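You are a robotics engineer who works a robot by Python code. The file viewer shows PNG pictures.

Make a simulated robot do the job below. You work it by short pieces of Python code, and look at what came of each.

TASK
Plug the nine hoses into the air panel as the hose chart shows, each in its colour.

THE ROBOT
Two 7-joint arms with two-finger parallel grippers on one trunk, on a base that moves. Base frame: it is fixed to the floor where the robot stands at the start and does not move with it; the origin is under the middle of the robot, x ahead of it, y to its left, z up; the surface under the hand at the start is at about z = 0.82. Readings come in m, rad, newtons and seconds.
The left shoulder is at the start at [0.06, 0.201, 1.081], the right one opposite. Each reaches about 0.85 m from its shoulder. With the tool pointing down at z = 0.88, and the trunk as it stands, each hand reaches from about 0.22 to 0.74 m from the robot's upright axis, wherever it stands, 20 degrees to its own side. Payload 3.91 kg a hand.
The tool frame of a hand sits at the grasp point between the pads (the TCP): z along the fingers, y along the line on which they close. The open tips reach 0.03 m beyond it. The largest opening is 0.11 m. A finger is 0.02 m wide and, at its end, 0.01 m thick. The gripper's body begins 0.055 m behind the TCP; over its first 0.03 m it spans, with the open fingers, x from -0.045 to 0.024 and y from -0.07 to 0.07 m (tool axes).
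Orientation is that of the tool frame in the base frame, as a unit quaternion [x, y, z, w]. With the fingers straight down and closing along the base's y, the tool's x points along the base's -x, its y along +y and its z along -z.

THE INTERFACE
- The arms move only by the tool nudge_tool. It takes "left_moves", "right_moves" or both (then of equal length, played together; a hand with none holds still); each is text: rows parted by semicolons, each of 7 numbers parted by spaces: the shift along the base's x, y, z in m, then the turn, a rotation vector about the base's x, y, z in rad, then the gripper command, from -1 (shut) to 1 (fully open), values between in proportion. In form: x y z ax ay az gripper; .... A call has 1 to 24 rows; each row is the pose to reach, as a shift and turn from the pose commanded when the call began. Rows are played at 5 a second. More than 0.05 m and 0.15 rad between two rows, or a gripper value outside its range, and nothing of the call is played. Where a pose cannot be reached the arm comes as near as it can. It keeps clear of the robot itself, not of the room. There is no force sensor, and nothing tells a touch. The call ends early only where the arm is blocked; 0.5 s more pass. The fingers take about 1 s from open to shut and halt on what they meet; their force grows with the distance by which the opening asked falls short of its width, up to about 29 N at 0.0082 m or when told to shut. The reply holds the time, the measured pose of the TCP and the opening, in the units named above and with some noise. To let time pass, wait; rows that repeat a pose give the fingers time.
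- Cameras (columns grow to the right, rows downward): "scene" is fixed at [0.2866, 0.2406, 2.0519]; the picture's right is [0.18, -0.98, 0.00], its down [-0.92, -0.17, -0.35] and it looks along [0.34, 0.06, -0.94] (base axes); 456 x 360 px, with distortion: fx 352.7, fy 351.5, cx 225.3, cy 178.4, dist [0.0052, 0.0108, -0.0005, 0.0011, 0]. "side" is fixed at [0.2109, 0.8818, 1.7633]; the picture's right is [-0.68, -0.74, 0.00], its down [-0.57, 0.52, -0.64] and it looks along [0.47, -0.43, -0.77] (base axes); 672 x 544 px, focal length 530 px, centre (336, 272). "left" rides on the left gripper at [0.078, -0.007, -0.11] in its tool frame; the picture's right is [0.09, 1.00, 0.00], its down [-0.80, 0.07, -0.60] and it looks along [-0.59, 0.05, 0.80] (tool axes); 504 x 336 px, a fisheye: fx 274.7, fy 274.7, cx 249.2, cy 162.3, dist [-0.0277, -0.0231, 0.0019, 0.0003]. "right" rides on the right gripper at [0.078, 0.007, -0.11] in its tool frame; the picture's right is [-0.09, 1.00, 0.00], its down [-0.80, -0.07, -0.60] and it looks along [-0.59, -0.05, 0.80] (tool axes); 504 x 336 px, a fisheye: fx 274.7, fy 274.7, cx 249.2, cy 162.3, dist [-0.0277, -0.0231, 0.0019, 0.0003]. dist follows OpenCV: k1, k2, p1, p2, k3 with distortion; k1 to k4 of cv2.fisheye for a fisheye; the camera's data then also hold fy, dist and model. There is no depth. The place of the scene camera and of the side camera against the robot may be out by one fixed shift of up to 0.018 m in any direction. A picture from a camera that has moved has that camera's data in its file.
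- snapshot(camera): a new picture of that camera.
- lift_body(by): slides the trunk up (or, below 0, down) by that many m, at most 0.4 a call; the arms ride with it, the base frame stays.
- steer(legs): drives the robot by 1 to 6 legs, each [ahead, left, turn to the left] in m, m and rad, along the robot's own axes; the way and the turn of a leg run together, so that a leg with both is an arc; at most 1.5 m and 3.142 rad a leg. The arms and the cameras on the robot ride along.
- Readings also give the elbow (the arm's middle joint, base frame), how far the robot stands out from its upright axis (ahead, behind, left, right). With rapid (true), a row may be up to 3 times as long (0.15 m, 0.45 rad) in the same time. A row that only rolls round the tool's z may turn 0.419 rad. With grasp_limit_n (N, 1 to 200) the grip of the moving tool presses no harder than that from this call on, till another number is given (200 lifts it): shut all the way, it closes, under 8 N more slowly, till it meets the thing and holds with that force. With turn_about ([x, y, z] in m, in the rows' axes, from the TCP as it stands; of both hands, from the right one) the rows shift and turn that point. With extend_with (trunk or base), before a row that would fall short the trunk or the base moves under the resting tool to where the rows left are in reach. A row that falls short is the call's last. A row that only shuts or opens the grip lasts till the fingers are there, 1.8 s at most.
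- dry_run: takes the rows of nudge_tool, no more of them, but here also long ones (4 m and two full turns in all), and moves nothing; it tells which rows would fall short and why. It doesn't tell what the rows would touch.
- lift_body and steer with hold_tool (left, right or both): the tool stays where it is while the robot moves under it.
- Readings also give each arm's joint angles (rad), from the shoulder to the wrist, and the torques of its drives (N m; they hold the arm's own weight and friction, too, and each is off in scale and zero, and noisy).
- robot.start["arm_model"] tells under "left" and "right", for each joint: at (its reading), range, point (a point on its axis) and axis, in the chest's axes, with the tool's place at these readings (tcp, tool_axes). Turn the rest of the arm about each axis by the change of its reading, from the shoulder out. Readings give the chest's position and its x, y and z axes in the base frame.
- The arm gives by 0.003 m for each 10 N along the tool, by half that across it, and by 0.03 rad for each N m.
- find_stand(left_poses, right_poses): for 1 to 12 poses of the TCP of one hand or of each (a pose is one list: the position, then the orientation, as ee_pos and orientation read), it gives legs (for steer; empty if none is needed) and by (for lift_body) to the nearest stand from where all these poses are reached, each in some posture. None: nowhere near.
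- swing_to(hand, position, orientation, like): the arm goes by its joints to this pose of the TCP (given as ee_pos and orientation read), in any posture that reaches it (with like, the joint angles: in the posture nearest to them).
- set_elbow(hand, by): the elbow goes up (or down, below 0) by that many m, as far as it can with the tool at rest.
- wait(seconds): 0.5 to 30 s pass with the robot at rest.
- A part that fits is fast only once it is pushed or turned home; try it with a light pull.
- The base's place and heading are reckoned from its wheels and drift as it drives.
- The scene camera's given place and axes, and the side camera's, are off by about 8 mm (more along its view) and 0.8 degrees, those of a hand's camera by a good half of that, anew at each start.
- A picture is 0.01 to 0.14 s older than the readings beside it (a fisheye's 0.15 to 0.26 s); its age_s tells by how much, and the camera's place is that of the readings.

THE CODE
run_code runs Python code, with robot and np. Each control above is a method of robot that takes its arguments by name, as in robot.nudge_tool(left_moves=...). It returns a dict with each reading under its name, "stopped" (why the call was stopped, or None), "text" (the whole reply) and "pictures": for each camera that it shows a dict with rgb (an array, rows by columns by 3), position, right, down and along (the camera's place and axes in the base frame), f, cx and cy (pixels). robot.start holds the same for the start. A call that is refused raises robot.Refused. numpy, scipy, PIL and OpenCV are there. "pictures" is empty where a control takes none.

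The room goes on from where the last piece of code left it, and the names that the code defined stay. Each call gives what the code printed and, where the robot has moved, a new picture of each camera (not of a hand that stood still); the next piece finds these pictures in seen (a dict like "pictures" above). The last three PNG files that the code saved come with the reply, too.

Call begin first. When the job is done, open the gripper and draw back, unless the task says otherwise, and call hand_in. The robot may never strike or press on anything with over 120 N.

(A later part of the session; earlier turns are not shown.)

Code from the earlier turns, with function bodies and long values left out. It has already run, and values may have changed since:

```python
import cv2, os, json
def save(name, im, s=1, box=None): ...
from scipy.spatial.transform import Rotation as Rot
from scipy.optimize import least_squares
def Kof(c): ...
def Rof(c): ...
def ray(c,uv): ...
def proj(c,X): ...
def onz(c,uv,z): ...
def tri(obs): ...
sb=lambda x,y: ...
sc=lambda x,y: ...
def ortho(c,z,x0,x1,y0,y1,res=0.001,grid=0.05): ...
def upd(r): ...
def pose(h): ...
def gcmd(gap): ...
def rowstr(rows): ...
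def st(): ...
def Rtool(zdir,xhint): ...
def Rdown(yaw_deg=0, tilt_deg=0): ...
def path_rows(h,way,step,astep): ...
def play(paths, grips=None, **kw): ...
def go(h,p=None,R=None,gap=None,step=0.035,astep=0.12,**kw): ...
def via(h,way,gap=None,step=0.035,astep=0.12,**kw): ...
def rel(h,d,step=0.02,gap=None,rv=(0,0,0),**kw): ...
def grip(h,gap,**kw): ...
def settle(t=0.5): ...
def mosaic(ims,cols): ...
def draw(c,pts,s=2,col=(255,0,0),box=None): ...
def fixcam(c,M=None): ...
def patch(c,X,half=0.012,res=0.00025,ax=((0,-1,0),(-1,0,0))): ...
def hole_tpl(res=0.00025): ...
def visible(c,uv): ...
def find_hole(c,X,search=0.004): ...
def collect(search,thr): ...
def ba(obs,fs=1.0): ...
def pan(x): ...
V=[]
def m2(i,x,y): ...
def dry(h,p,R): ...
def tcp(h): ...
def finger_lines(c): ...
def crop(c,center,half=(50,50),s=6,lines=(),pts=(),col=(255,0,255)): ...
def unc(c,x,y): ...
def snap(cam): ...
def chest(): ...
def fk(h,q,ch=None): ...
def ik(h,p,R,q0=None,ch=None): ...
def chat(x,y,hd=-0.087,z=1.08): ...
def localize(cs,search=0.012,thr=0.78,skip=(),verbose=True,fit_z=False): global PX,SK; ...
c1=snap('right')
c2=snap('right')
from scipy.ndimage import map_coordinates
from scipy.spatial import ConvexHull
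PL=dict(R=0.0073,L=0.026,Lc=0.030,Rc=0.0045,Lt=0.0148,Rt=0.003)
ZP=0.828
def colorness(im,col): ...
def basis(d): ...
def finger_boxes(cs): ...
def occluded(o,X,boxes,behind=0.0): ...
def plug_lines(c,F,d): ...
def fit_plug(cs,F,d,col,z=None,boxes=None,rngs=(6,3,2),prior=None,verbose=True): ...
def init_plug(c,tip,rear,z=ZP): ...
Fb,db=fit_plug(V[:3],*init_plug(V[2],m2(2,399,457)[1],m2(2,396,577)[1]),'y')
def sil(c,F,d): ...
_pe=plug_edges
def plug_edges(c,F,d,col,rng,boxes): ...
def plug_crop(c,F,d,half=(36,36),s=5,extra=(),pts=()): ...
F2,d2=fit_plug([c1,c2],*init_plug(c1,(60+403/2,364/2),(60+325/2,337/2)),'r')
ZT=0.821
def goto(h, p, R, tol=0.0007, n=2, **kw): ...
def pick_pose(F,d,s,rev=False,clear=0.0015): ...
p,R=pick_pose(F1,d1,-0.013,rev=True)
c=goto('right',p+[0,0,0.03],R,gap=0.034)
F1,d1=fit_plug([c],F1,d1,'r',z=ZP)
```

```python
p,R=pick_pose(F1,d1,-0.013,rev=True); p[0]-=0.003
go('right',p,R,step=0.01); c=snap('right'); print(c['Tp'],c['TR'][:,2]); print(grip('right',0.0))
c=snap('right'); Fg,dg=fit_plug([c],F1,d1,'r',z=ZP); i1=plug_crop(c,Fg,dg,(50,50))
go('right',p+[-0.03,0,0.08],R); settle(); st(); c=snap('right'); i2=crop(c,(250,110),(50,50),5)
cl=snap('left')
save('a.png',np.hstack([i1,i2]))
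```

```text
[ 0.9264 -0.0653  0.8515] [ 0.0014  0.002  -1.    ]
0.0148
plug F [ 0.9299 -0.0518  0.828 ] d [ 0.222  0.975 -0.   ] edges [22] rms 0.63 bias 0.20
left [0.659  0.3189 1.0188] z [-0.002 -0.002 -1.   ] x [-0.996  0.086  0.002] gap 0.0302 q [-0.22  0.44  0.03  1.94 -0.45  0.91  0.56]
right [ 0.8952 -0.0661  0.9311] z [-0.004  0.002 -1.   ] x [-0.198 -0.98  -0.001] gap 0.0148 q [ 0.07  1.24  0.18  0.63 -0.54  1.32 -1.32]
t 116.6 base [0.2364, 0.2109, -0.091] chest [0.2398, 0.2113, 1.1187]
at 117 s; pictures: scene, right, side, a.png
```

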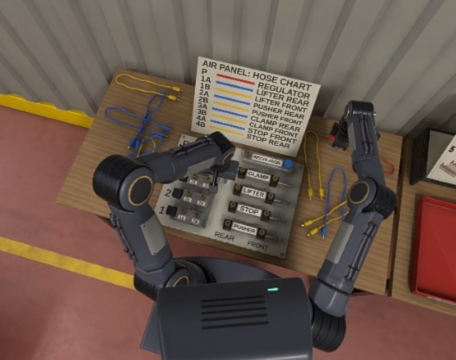

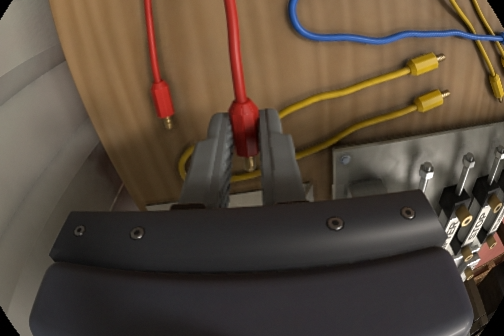

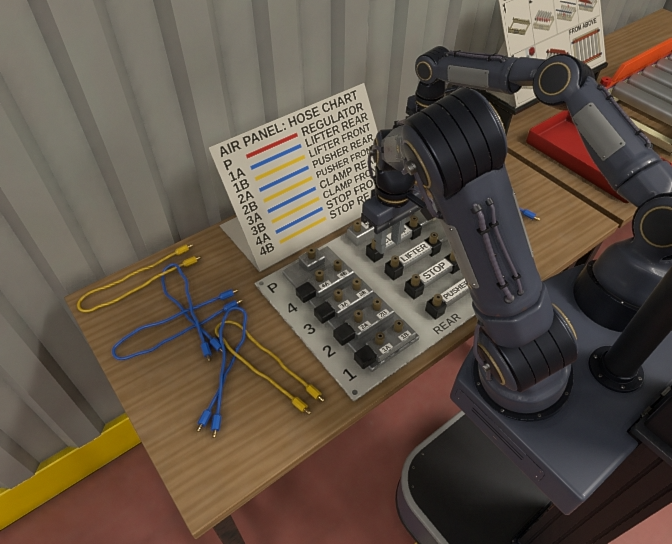

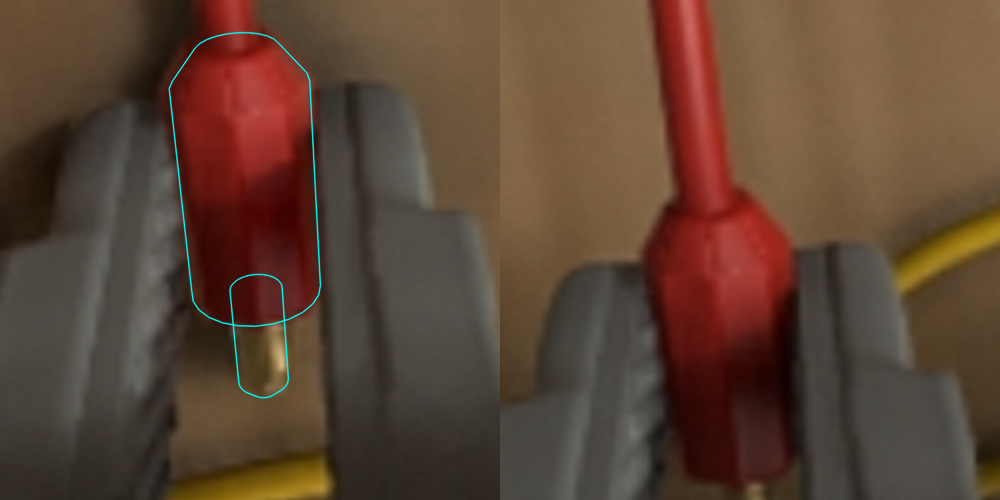

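```python
go('left',[0.64,0.24,1.10],Rdown(85,90))
go('right',[0.70,-0.10,1.10],Rdown(110,0),step=0.025); settle(1); st()
```

```text
left [0.6402 0.2373 1.1001] z [-0.09  -0.996 -0.008] x [-0.    -0.008  1.   ] gap 0.0302 q [0.39 0.61 0.23 2.03 1.15 1.25 0.56]
right [ 0.7009 -0.1011  1.1023] z [-0.002 -0.006 -1.   ] x [ 0.341 -0.94   0.005] gap 0.0148 q [ 0.26  0.43  0.36  1.52 -0.52  1.29 -1.77]
t 125.7 base [0.2364, 0.2109, -0.091] chest [0.2397, 0.2107, 1.1178]
at 126 s; pictures: scene, right, left, side
```

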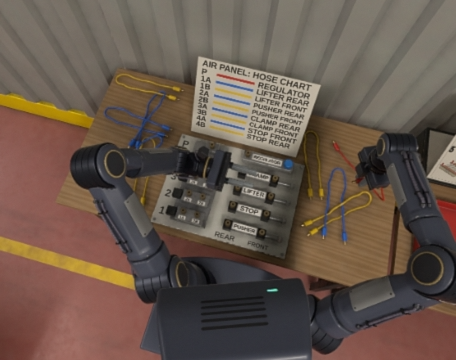

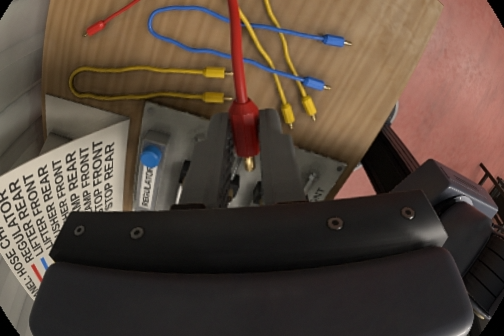

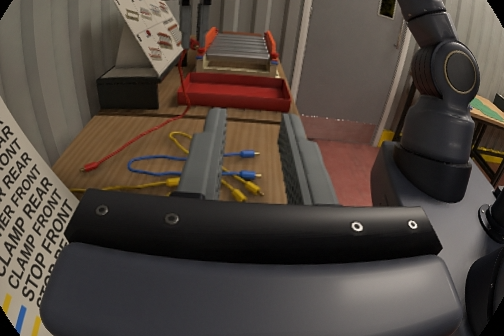

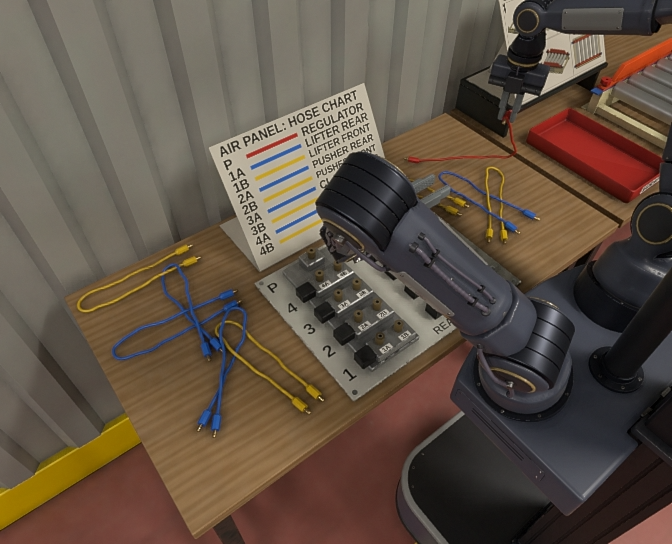

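```python
cs=snap('side'); cc=snap('scene'); cl=snap('left')
save('a.png',np.hstack([cv2.resize(cs['rgb'][80:200,390:560],None,fx=4,fy=4,interpolation=cv2.INTER_CUBIC),cv2.resize(cl['rgb'][10:190,60:240],None,fx=8/3,fy=8/3,interpolation=cv2.INTER_CUBIC),cv2.resize(cc['rgb'][120:216,320:416],None,fx=5,fy=5,interpolation=cv2.INTER_CUBIC)]))
```

```text
at 126 s; pictures: a.png
```

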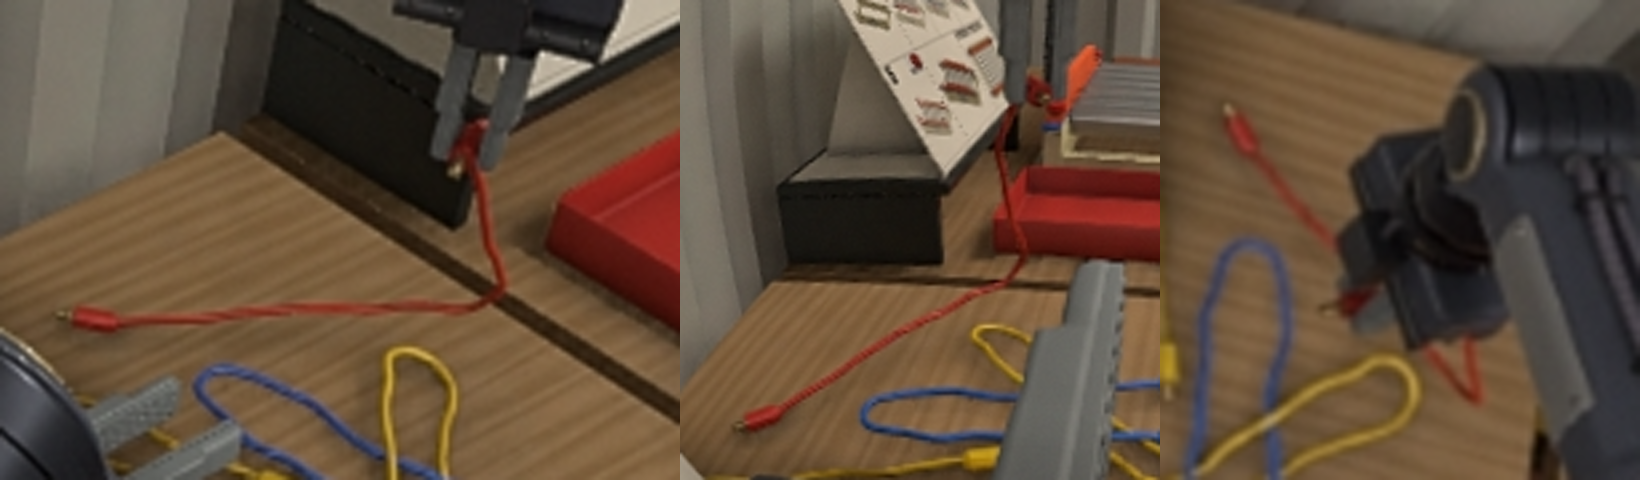

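```python
go('right',[0.62,-0.20,1.05],Rdown(150,0),step=0.025)
go('right',[0.61,-0.21,0.90],Rdown(160,0),step=0.025); settle(); st()
```

```text
left [0.6399 0.2387 1.1005] z [-0.092 -0.996 -0.006] x [-0.    -0.006  1.   ] gap 0.0302 q [0.39 0.61 0.23 2.03 1.15 1.25 0.56]
right [ 0.613  -0.2105  0.9001] z [-0.003  0.007 -1.   ] x [ 0.937 -0.348 -0.005] gap 0.0148 q [ 0.69  0.59  0.28  1.83 -0.75  0.72 -2.77]
t 129.8 base [0.2364, 0.2109, -0.091] chest [0.2395, 0.2104, 1.1178]
at 130 s; pictures: scene, right, side
```

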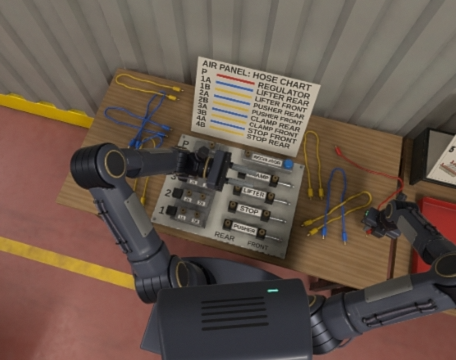

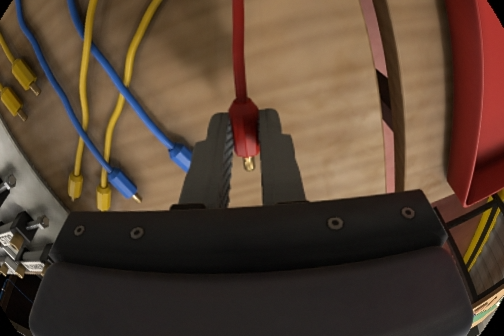

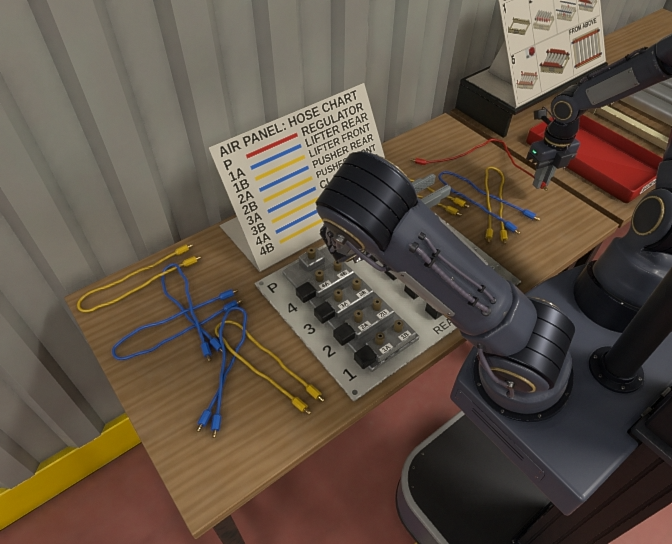

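```python
go('right',[0.61,-0.21,0.853],None,step=0.012); grip('right',0.034)
go('right',[0.61,-0.21,0.93],None,step=0.02)
go('right',[0.61,-0.21,0.93],Rdown(70,0)); go('right',[0.60,-0.205,0.89],Rdown(-20,0)); settle(); c=snap('right')
d=Rdown(-20).apply([1,0,0]); F1,d1=fit_plug([c],np.array([0.61,-0.21,ZP])+d*0.013,d,'r',z=ZP,rngs=(12,5,2))
save('a.png',plug_crop(c,F1,d1,(60,50)))
```

```text
plug F [ 0.598  -0.2053  0.828 ] d [-0.938  0.346  0.   ] edges [34] rms 0.13 bias 0.46
at 141 s; pictures: scene, right, side, a.png
```

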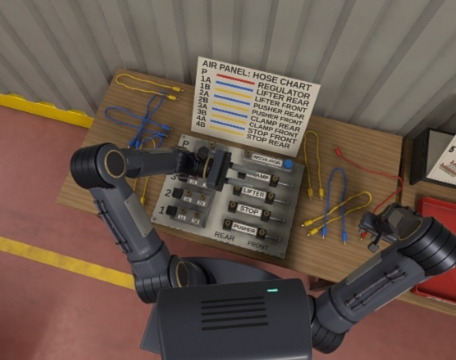

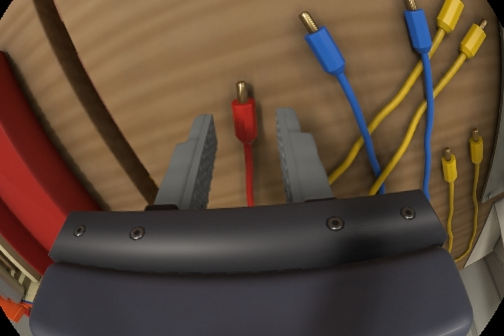

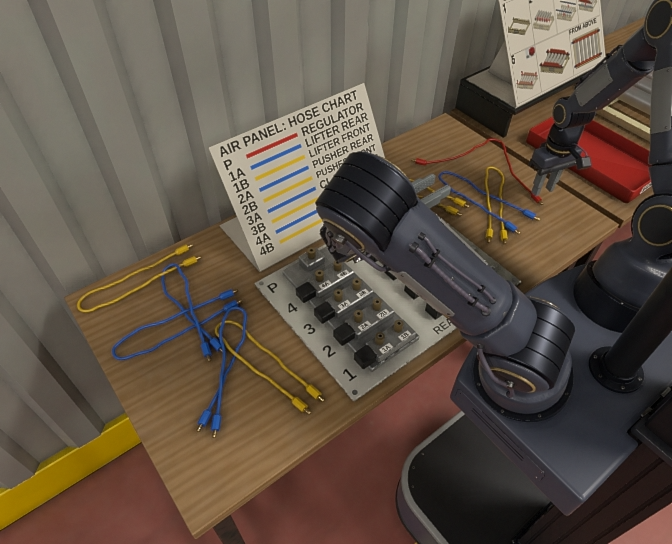

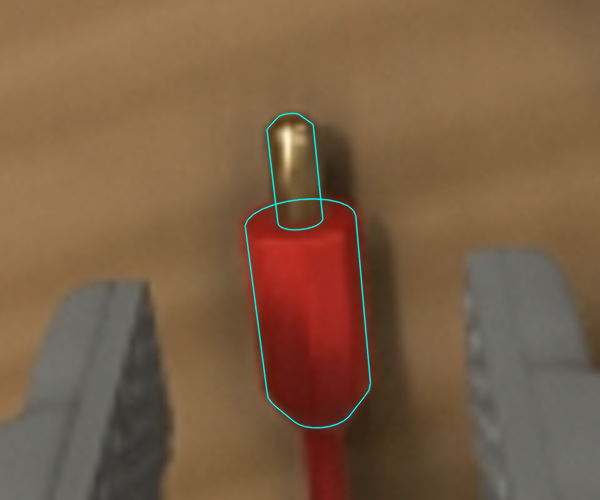

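```python
INH={}
def pick(h,F,d,col,s=0.001,gap=0.032,rev=False,z=ZP,lift=0.04):
    p,R=pick_pose(F,d,s,rev)
    c=goto(h,p+[0,0,0.022],R,gap=gap,tol=0.0012,n=1)
    F,d=fit_plug([c],F,d,col,z=z); i0=plug_crop(c,F,d,(45,40),4)
    p,R=pick_pose(F,d,s,rev)
    e=p-c['Tp']; rv=(R*Rot.from_matrix(c['TR']).inv()).as_rotvec()
    rel(h,e,step=0.008,rv=rv); c=snap(h); print('at',c['Tp'],'err',(c['Tp']-p))
    g=grip(h,0.0); c=snap(h); 
    Fi=(F-c['Tp'])@c['TR']; Fi[1]=0; di=np.array([-1. if rev else 1.,0,0]); INH[h]=(Fi,di); print('gap',g,'in hand',Fi)
    i1=plug_crop(c,*world(c),(45,40),4)
    rel(h,[0,0,lift],step=0.012); c=snap(h); i2=plug_crop(c,*world(c),(45,40),4)
    return np.hstack([i0,i1,i2])
def world(c,h=None):
    Fi,di=INH[h or c['name']]; return c['Tp']+c['TR']@Fi,c['TR']@di
im=pick('right',F1,d1,'r')
HO=np.array([0.68,-0.03,1.03]); RB=Rdown(85,72); dH=Rdown(85).apply([1,0,0])
go('left',HO-dH*0.12-RB.apply([0,0,0.03]),RB,gap=0.034)
go('right',[0.65,-0.14,1.02],Rdown(10),step=0.025); go('right',HO+[0,0,0.023],Rdown(85),step=0.025); settle(); st()
cr=snap('right'); cl=snap('left')
save('a.png',np.hstack([im,plug_crop(cl,*world(cr),(45,40),4)]))
```

```text
plug F [ 0.5964 -0.2053  0.828 ] d [-0.939  0.344  0.   ] edges [34] rms 0.28 bias 0.28
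at [ 0.5964 -0.2032  0.8534] err [0.001  0.0018 0.0009]
gap 0.0145 in hand [-0.0008  0.      0.0258]
left [0.6942 0.1207 1.0403] z [-0.085 -0.949 -0.305] x [-0.027 -0.303  0.952] gap 0.0342 q [0.04 0.82 0.22 1.8  1.15 0.84 0.73]
right [ 0.6812 -0.0296  1.0547] z [ 0.002  0.004 -1.   ] x [-0.089 -0.996 -0.004] gap 0.0145 q [-0.09  0.44  0.04  1.72 -0.41  1.07 -1.23]
t 153.3 base [0.2364, 0.2109, -0.091] chest [0.2399, 0.2105, 1.1178]
at 153 s; pictures: scene, right, left, side, a.png
```

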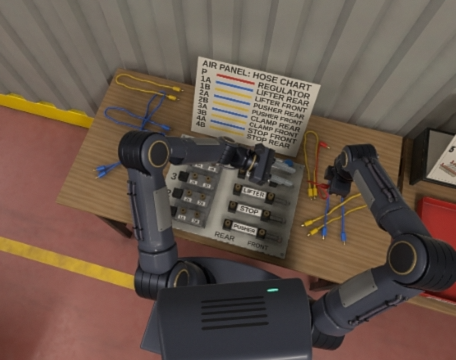

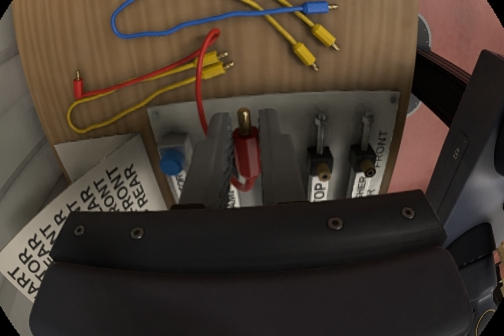

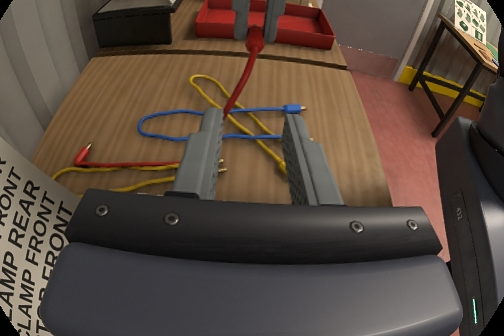

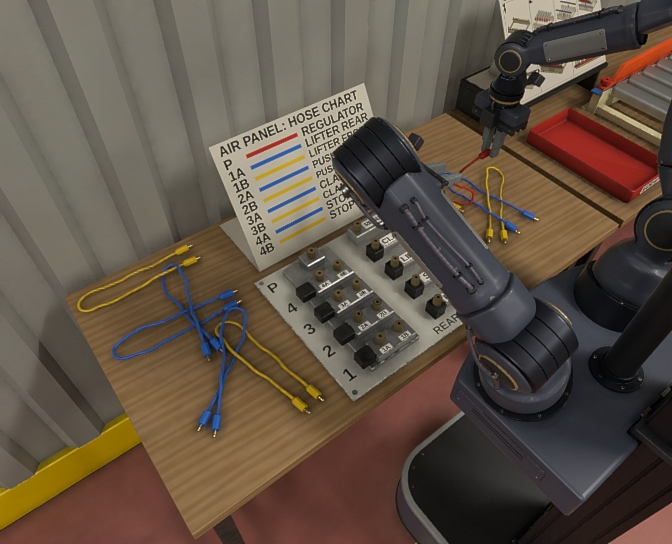

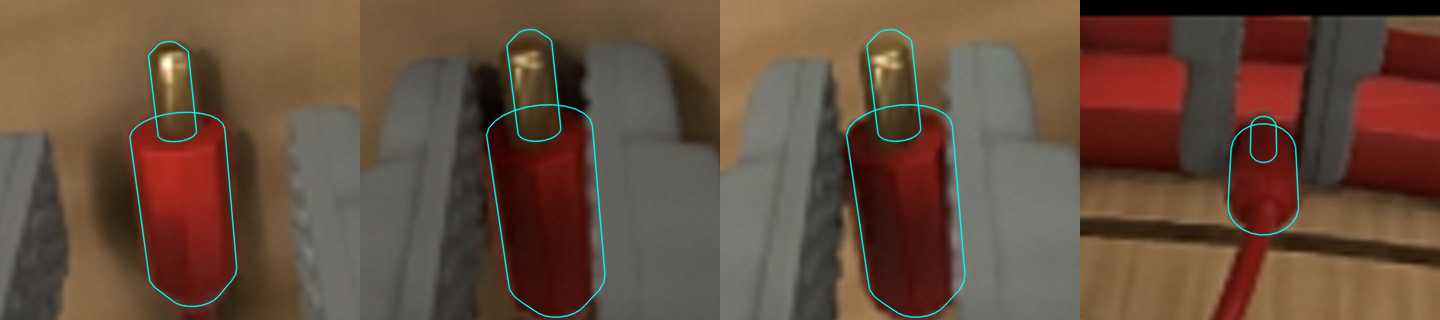

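```python
def inhand_prior(c,Fi,di,sp=0.003,sa=0.12):
    def pr(F,d):
        a=(F-c['Tp'])@c['TR']; b=d@c['TR']
        return np.r_[(a-Fi)/[sp,0.0007,sp],(b-di)/[sa,0.02,sa]]
    return pr
def refit(h,cs,col,**kw):
    c=[x for x in cs if x['name']==h][0]
    F,d=fit_plug(cs,*world(c),col,boxes=finger_boxes([x for x in cs if 'Tp' in x]),prior=inhand_prior(c,*INH[h]),**kw)
    INH[h]=((F-c['Tp'])@c['TR'],d@c['TR']); print('in hand',h,INH[h][0]*1000,INH[h][1].round(3)); return F,d
F,d=refit('right',[cr,cl],'r')
BETA=18
def take_pose(F,d,cA,sB=-0.0145,xB=0.002):
    y=cA['TR'][:,1]; d=d-y*(d@y); d/=np.linalg.norm(d); up=-cA['TR'][:,2]; up=up-d*(up@d); up/=np.linalg.norm(up)
    b=np.radians(BETA); z=d*np.cos(b)-up*np.sin(b); R=Rtool(z,up)
    return F+d*sB-R.apply([xB,0,0.03]),R,d,up
pB,RB,d,up=take_pose(F,d,cr)
go('left',pB-d*0.03+up*0.012,RB,step=0.02); cl=snap('left'); cr=snap('right')
F,d=refit('right',[cr,cl],'r')
save('a.png',np.hstack([plug_crop(c,F,d,(55,55),5,finger_lines(cr)) for c in(cr,cl)]))
```

```text
plug F [ 0.6813 -0.0271  1.0309] d [-0.08  -0.992  0.101] edges [13, 20] rms 0.49 bias -0.04
in hand right [-0.9434  0.056  23.1516] [ 0.994 -0.008 -0.105]
plug F [ 0.6815 -0.0279  1.0331] d [-0.062 -0.964  0.258] edges [14, 23] rms 0.61 bias 0.20
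in hand right [-0.3998 -0.2142 20.8901] [ 0.965 -0.023 -0.262]
at 155 s; pictures: scene, left, side, a.png
```

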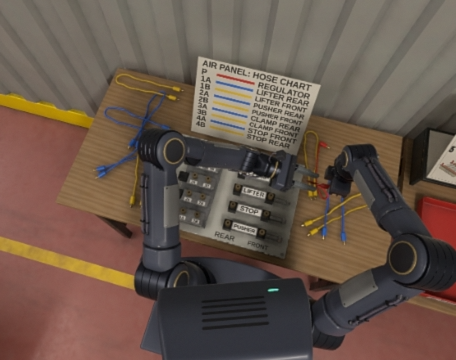

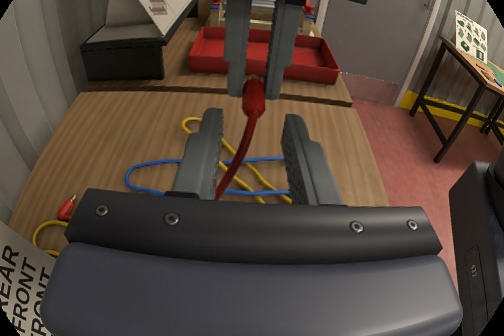

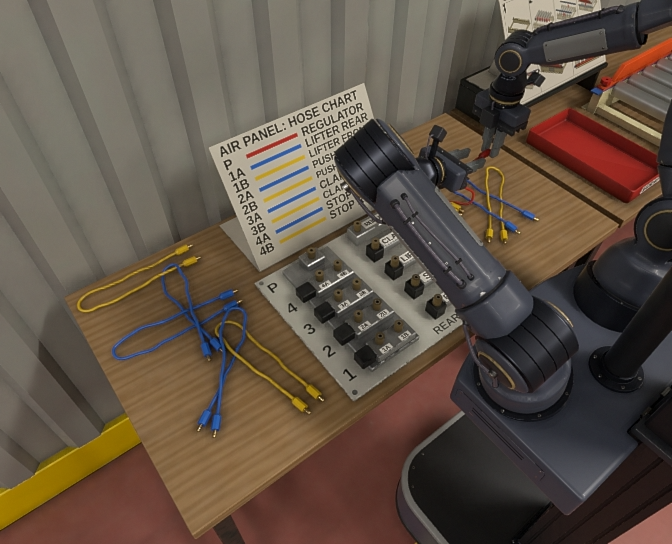

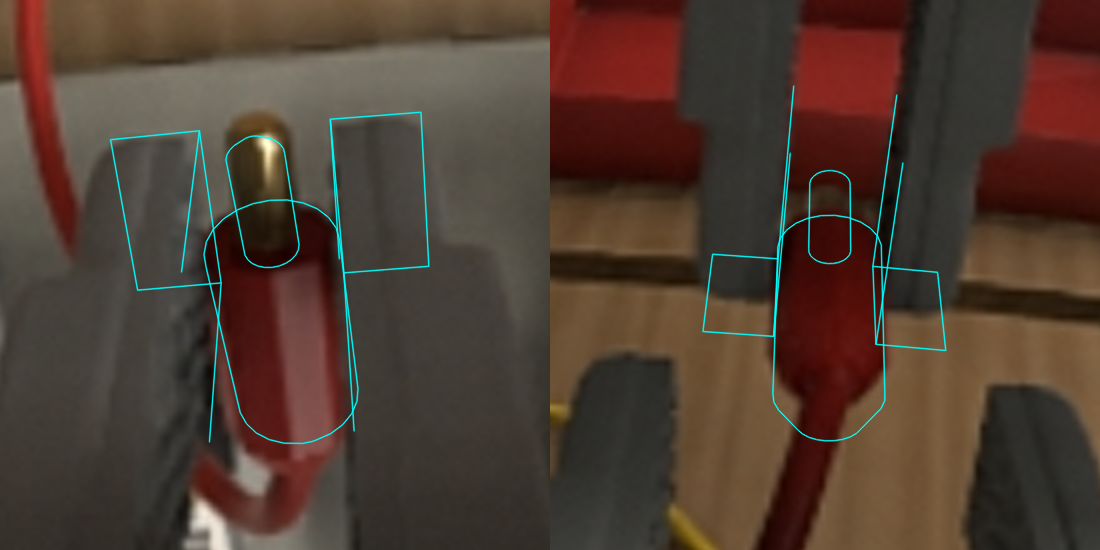

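```python
INH['right']=(np.array([-0.001,0,0.0245]),np.array([1.,0,0]))
go('left',HO-dH*0.10-Rdown(85,72).apply([0,0,0.03])+[0,0,0.03],Rdown(85,80),gap=0.06)
VV=[]
for y in(85,40,0):
    go('right',HO+[0,0,0.023],Rdown(y)); settle(); VV.append((snap('right'),snap('left')))
save('a.png',np.hstack([plug_crop(b,*world(a),(36,36),7,finger_lines(a)) for a,b in VV]))
```

```text
at 161 s; pictures: scene, right, left, side, a.png
```

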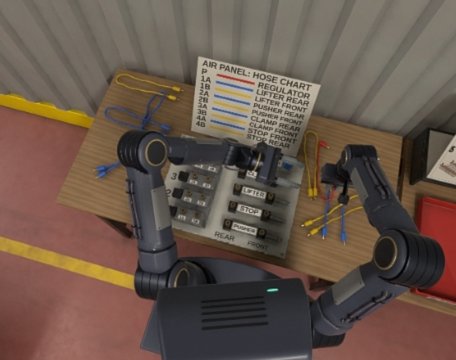

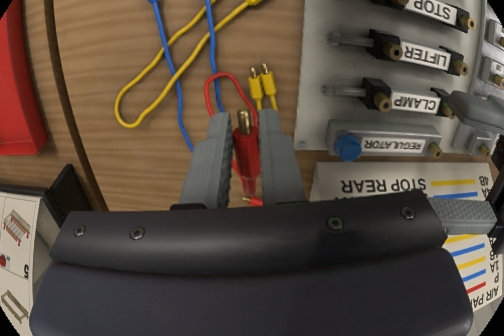

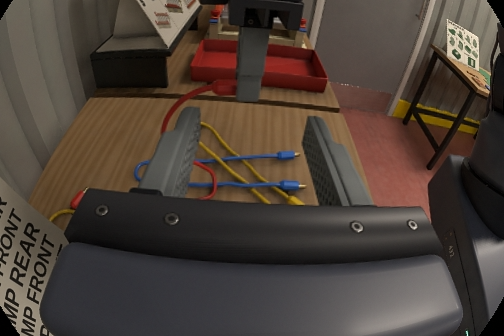

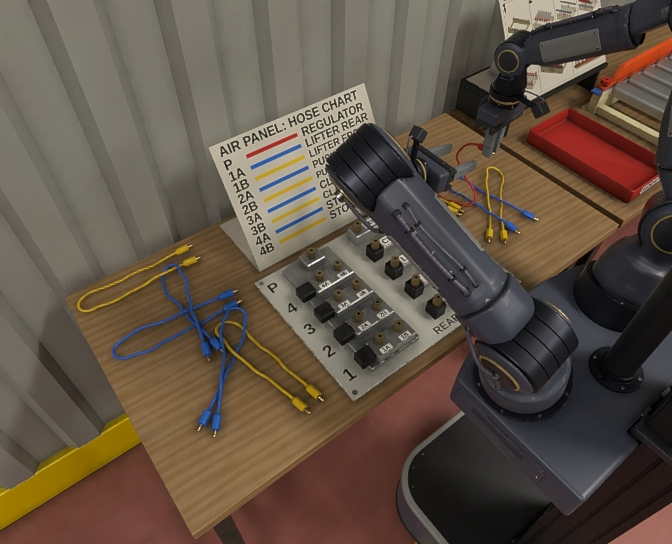

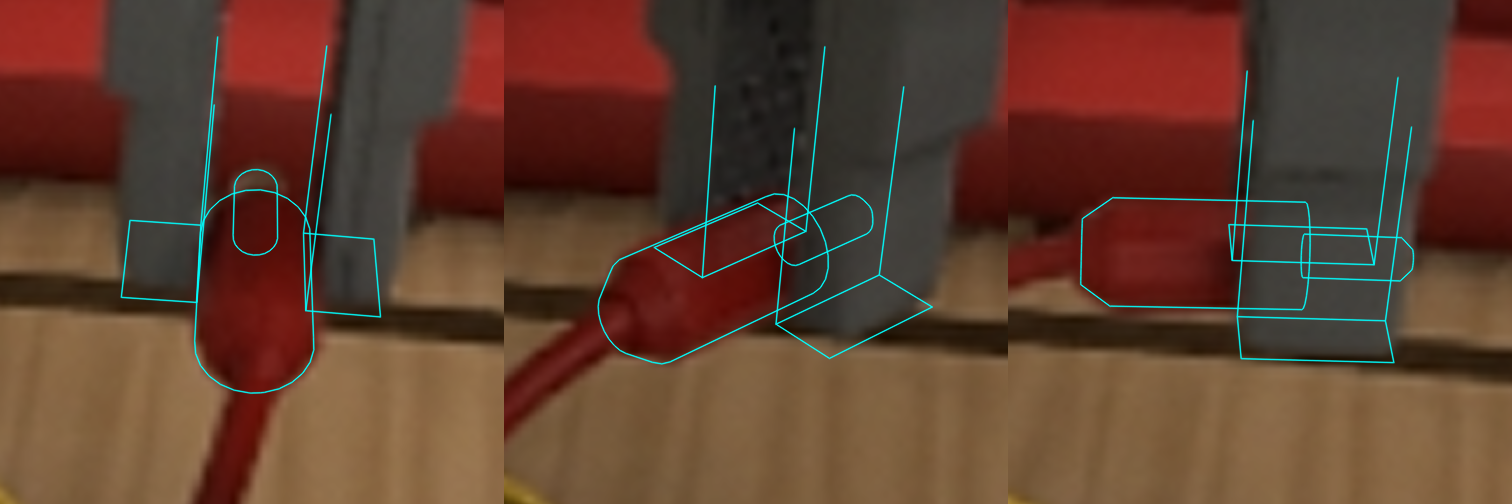

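```python
ZF=0.0285
def finger_lines(c):
    g=c['gap']/2+0.0005; L=[]; w=0.0105
    for s in(1,-1):
        q=np.array([[w+.001,s*g,0],[w,s*g,ZF],[-w,s*g,ZF],[-w-.001,s*g,0]]); L.append(c['Tp']+q@c['TR'].T)
        q=np.array([[w,s*g,ZF],[w,s*(g+0.009),ZF],[-w,s*(g+0.009),ZF],[-w,s*g,ZF]]); L.append(c['Tp']+q@c['TR'].T)
    return L
def take_pose(F,d,cA,sB=-0.0143,xB=0.002):
    y=cA['TR'][:,1]; d=d-y*(d@y); d/=np.linalg.norm(d); up=-cA['TR'][:,2]; up=up-d*(up@d); up/=np.linalg.norm(up)
    b=np.radians(BETA); z=d*np.cos(b)-up*np.sin(b); R=Rtool(z,up)
    return F+d*sB-R.apply([xB,0,ZF]),R,d,up
go('right',HO+[0,0,0.023],Rdown(85)); settle(); cr=snap('right')
F,d=world(cr); pB,RB,d,up=take_pose(F,d,cr)
go('left',pB-d*0.03+up*0.012,RB,step=0.025,gap=0.032)
cl=goto('left',pB-d*0.004,RB,step=0.012); cr=snap('right'); F,d=world(cr)
print(cl['Tp']-take_pose(F,d,cr)[0])
save('a.png',np.hstack([plug_crop(c,F,d,(55,55),5,finger_lines(cr)+finger_lines(cl)) for c in(cr,cl)]))
```

```text
[0.0007 0.0051 0.    ]
at 168 s; pictures: scene, right, left, side, a.png
```

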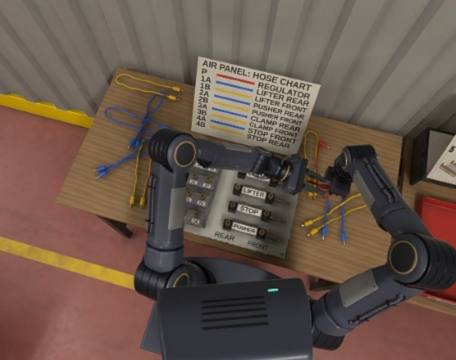

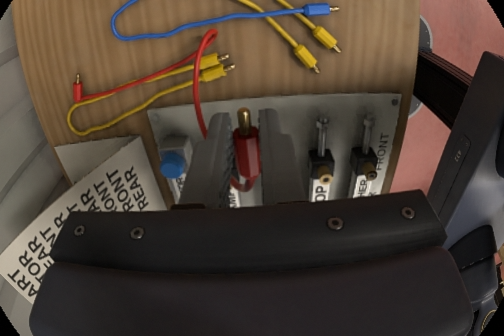

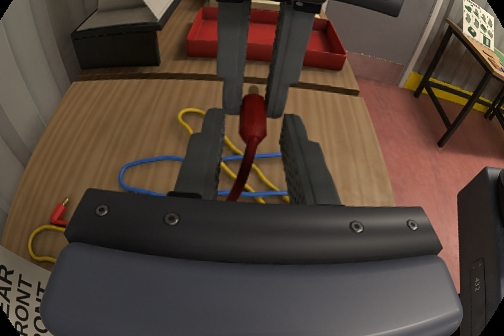

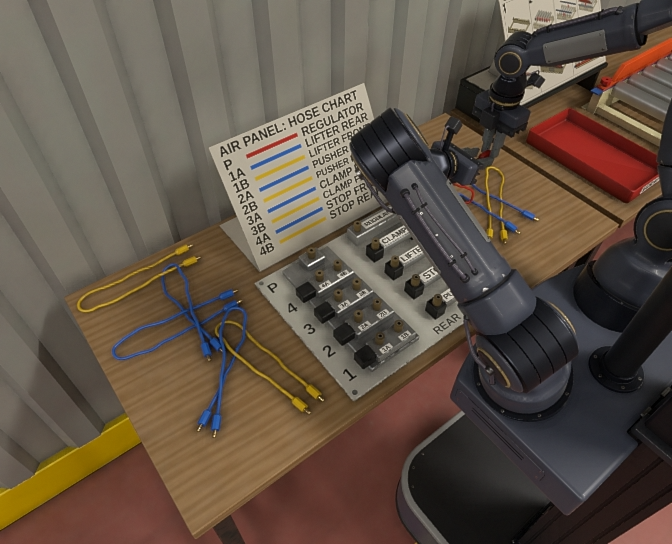

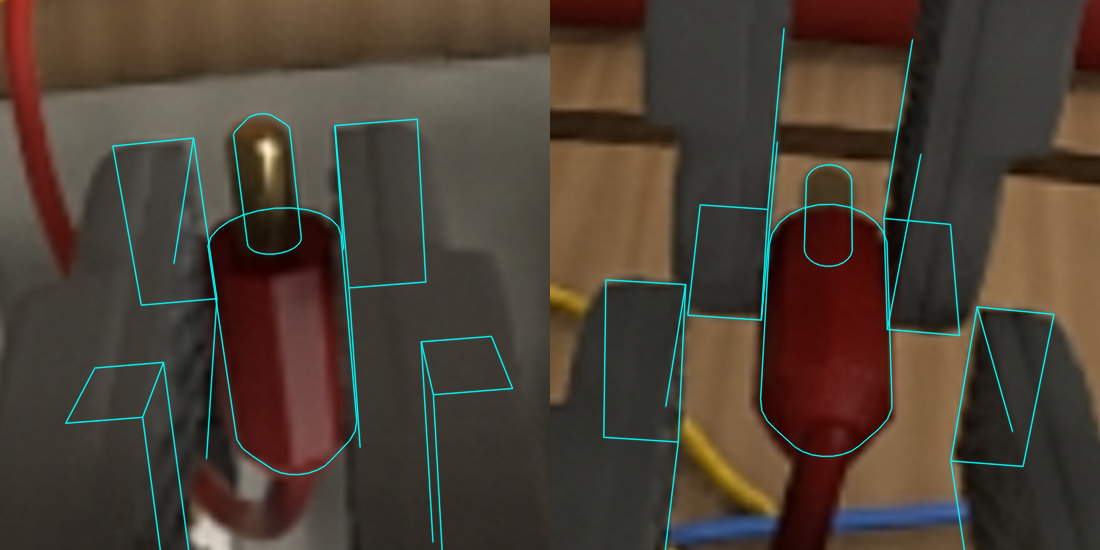

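```python
rel('left',take_pose(F,d,cr)[0]-cl['Tp']); cl=snap('left'); cr=snap('right'); F,d=world(cr); print(cl['Tp']-take_pose(F,d,cr)[0])
print(grip('left',0.0)); cl=snap('left'); cr=snap('right'); F,d=world(cr)
Fi=(F-cl['Tp'])@cl['TR']; di=d@cl['TR']; print(Fi,di); Fi[1]=0; di[1]=0; INH['left']=(Fi,di/np.linalg.norm(di))
i1=plug_crop(cl,*world(cl),(45,50),4)
grip('right',0.04); rel('right',d*0.02+[0,0,0.012]); rel('right',d*0.07+[0,0,0.02],gap=0.08); settle(); st()
cl=snap('left'); cr=snap('right')
save('a.png',np.hstack([i1,plug_crop(cl,*world(cl),(45,50),4)]))
```

```text
[ 0.0004 -0.0015 -0.0009]
0.0146
[0.0066 0.001  0.0408] [0.3089 0.0026 0.9511]
left [0.6837 0.0118 1.0338] z [-0.085 -0.948 -0.307] x [-0.031 -0.306  0.952] gap 0.0146 q [-0.12  0.98  0.32  1.68  1.28  0.63  0.71]
right [ 0.6709 -0.1205  1.0847] z [-0.001  0.001 -1.   ] x [-0.089 -0.996 -0.001] gap 0.0795 q [ 0.08  0.34  0.02  1.64 -0.39  1.16 -1.47]
t 173.8 base [0.2364, 0.2109, -0.091] chest [0.2403, 0.2098, 1.1174]
at 174 s; pictures: scene, right, left, side, a.png
```

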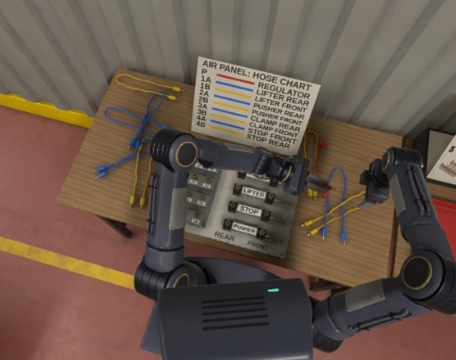

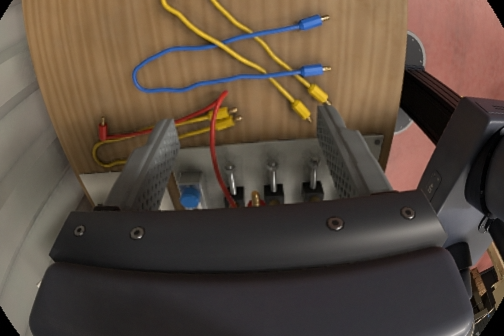

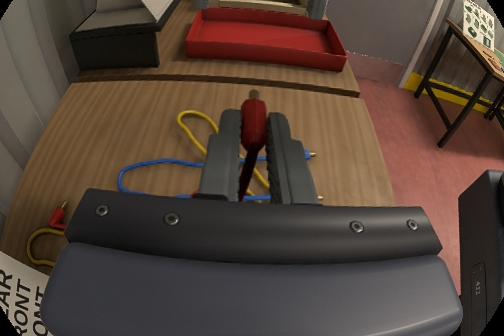

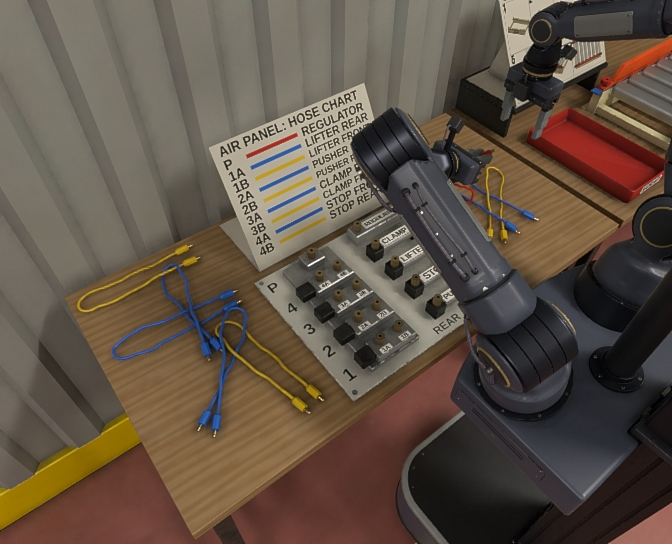

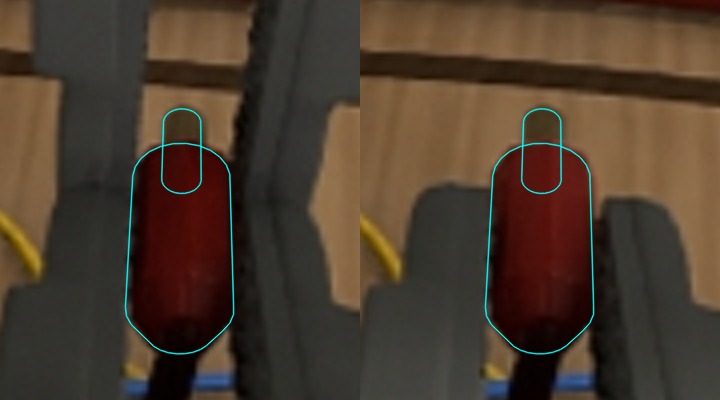

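```python
def hold_pose(h,tip,yaw):
    # tool pose with the held plug upright and its tip's end at `tip`
    Fi,di=INH[h]; R0=Rdown(yaw,-np.degrees(np.arctan2(di[0],di[2])))
    Rc=Rot.align_vectors([[0,0,-1.]],[R0.apply(di)])[0]; R=Rc*R0
    return np.array(tip)-R.apply(Fi+di*PL['Lt']),R
def view_pose(X,yaw,tilt=-30,dist=0.22,ang=20):
    # camera at dist from X, X seen `ang` degrees from the tool's z
    R=Rdown(yaw,tilt); a=np.radians(ang)
    return np.array(X)-R.apply(np.array([0.078,0,-0.11])+dist*np.array([-np.sin(a),0,np.cos(a)])),R
tipM=np.array([0.68,0.10,0.97])
p,R=hold_pose('left',tipM,-5)
go('left',p,R,step=0.025,astep=0.1)
pv,Rv=view_pose(tipM+[0,0,0.02],85,-30,0.27,22); print(p,pv)
go('right',pv,Rv,gap=0.09); settle(); st(); cl=snap('left'); cr=snap('right')
save('a.png',np.hstack([plug_crop(cl,*world(cl),(45,45),6),plug_crop(cr,*world(cl),(30,30),9,finger_lines(cl))]))
```

```text
[0.6737 0.1006 1.0256] [0.6721 0.0101 1.1   ]
left [0.6748 0.0998 1.0257] z [ 0.306 -0.023 -0.952] x [-0.948  0.083 -0.306] gap 0.0146 q [-1.05  0.81 -0.44  1.69 -0.24  0.7   0.87]
right [0.6721 0.0094 1.0988] z [ 0.05   0.498 -0.866] x [-0.079 -0.862 -0.5  ] gap 0.0897 q [ 0.16  0.34  0.2   1.72  0.12  1.08 -1.61]
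t 181.6 base [0.2364, 0.2109, -0.091] chest [0.239, 0.2094, 1.118]
at 182 s; pictures: scene, right, left, side, a.png
```

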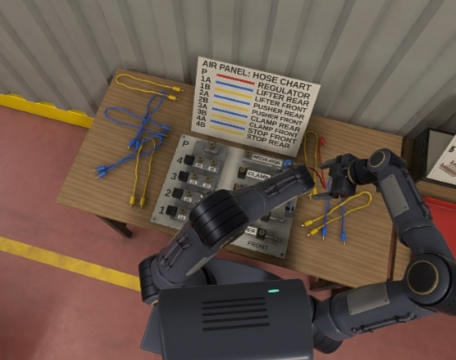

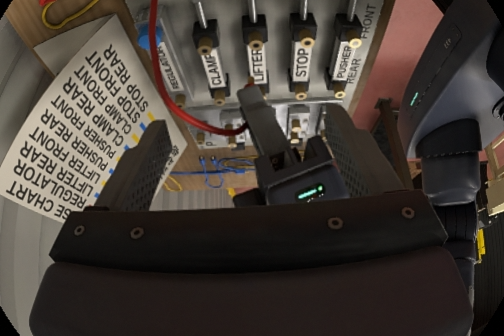

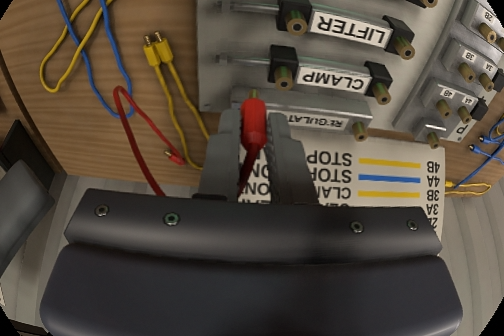

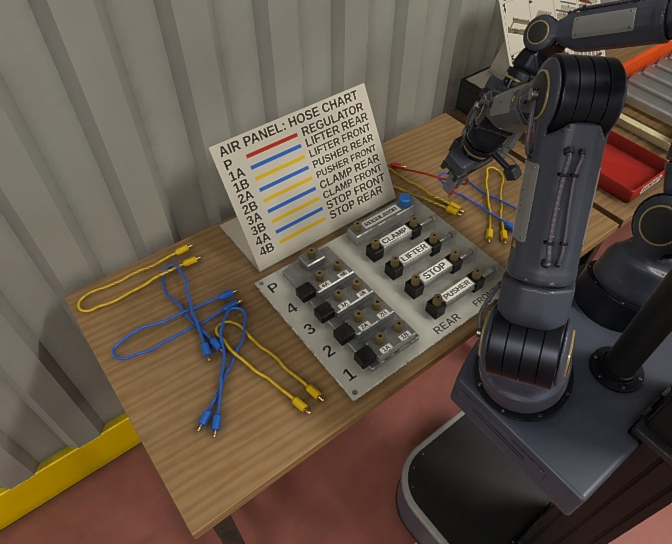

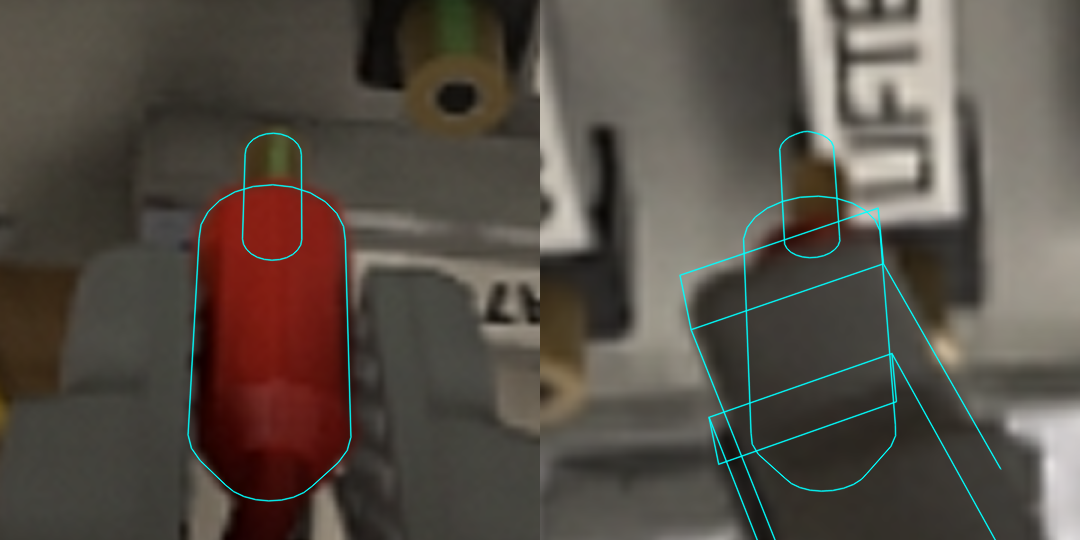

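```python
go('right',[0.80,-0.10,1.0],Rdown(50,0),gap=0.08); settle(); cr=snap('right'); cl=snap('left')
save('a.png',np.hstack([cr['rgb'][:210,100:420],cl['rgb'][:210,20:340]]),2.3)
```

```text
at 184 s; pictures: scene, right, side, a.png
```

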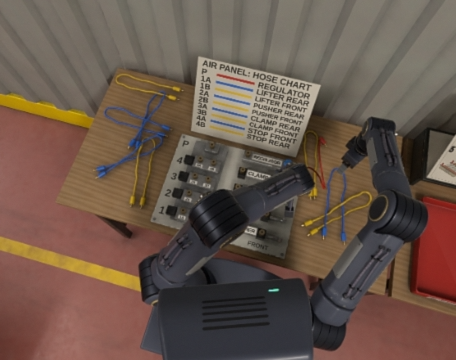

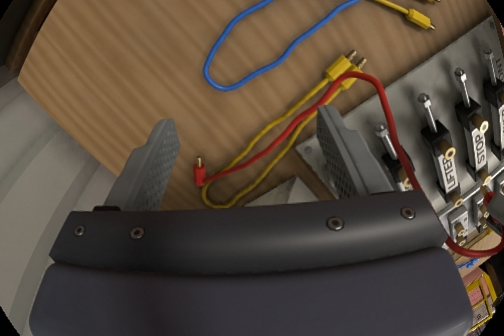

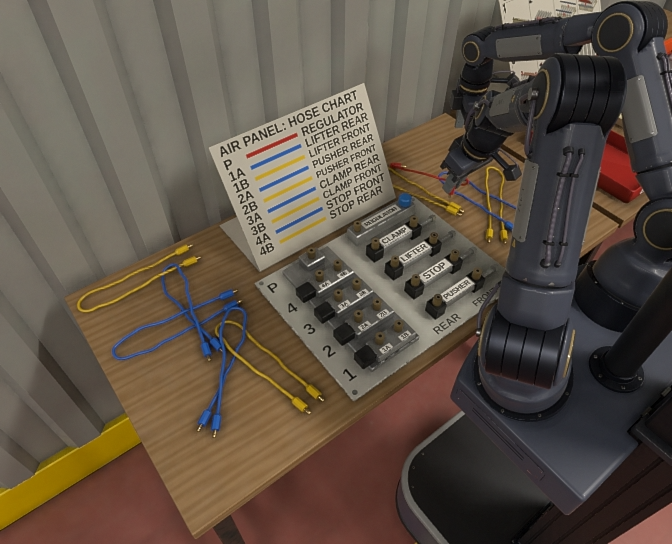

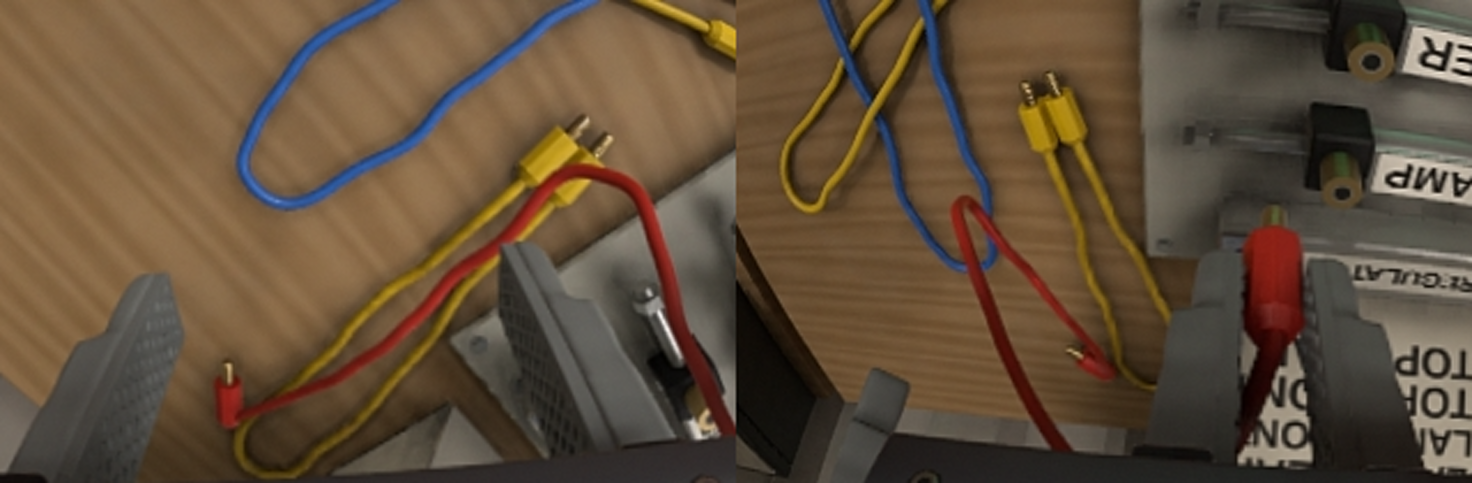

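```python
go('right',[0.70,-0.32,1.12],Rdown(85,-15))
p,R=hold_pose('left',[0.58,-0.06,1.13],-20); dry('left',p,R)
go('left',p,R,step=0.02); settle(); st()
```

```text
every row is in reach
left [ 0.574  -0.058   1.1852] z [ 0.294 -0.108 -0.95 ] x [-0.891  0.328 -0.313] gap 0.0146 q [-1.26  0.86 -0.28  1.13 -0.2   1.25  0.82]
right [ 0.7003 -0.3179  1.1174] z [ 0.02   0.257 -0.966] x [-0.089 -0.962 -0.258] gap 0.0796 q [ 0.52  0.63  0.05  0.84 -0.11  1.62 -2.07]
t 189.9 base [0.2364, 0.2109, -0.091] chest [0.2393, 0.2091, 1.1184]
at 190 s; pictures: scene, right, left, side
```

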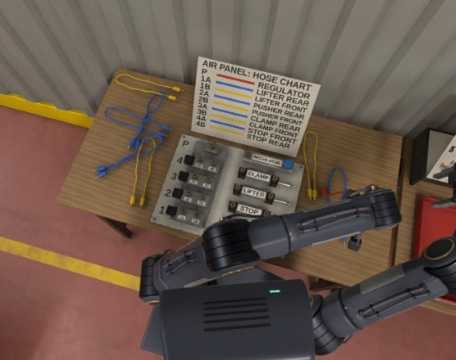

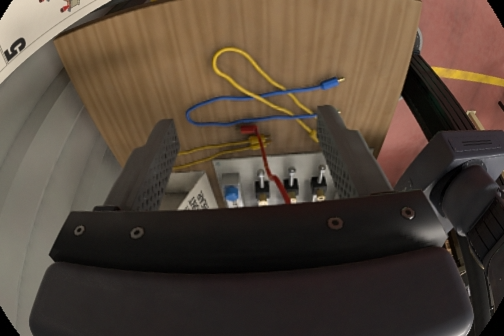

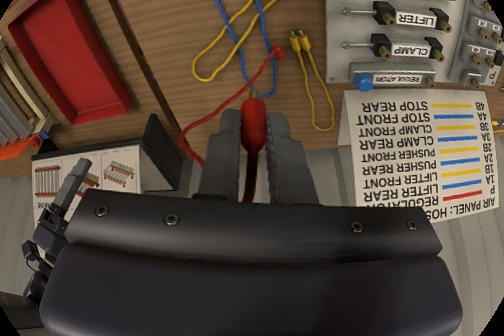

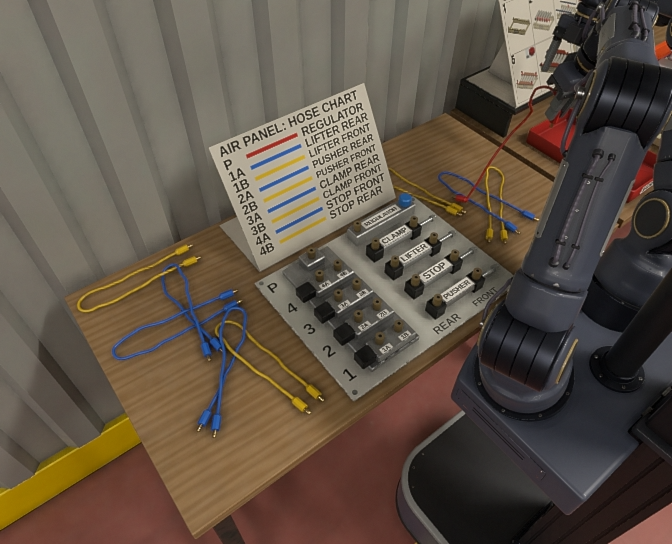

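```python
cs=snap('side'); cr=snap('right'); cl=snap('left')
save('a.png',np.hstack([crop(cs,(490,160),(75,75),3),crop(cr,(255,140),(45,45),5),crop(cl,(270,60),(45,45),5)]))
print(tri([(cr,(247,130)),(cl,(280,54))]))
```

```text
(array([ 0.744 , -0.0568,  0.8327]), [array([-0.4,  0.4]), array([-0.3, -0.4])])
at 190 s; pictures: a.png
```

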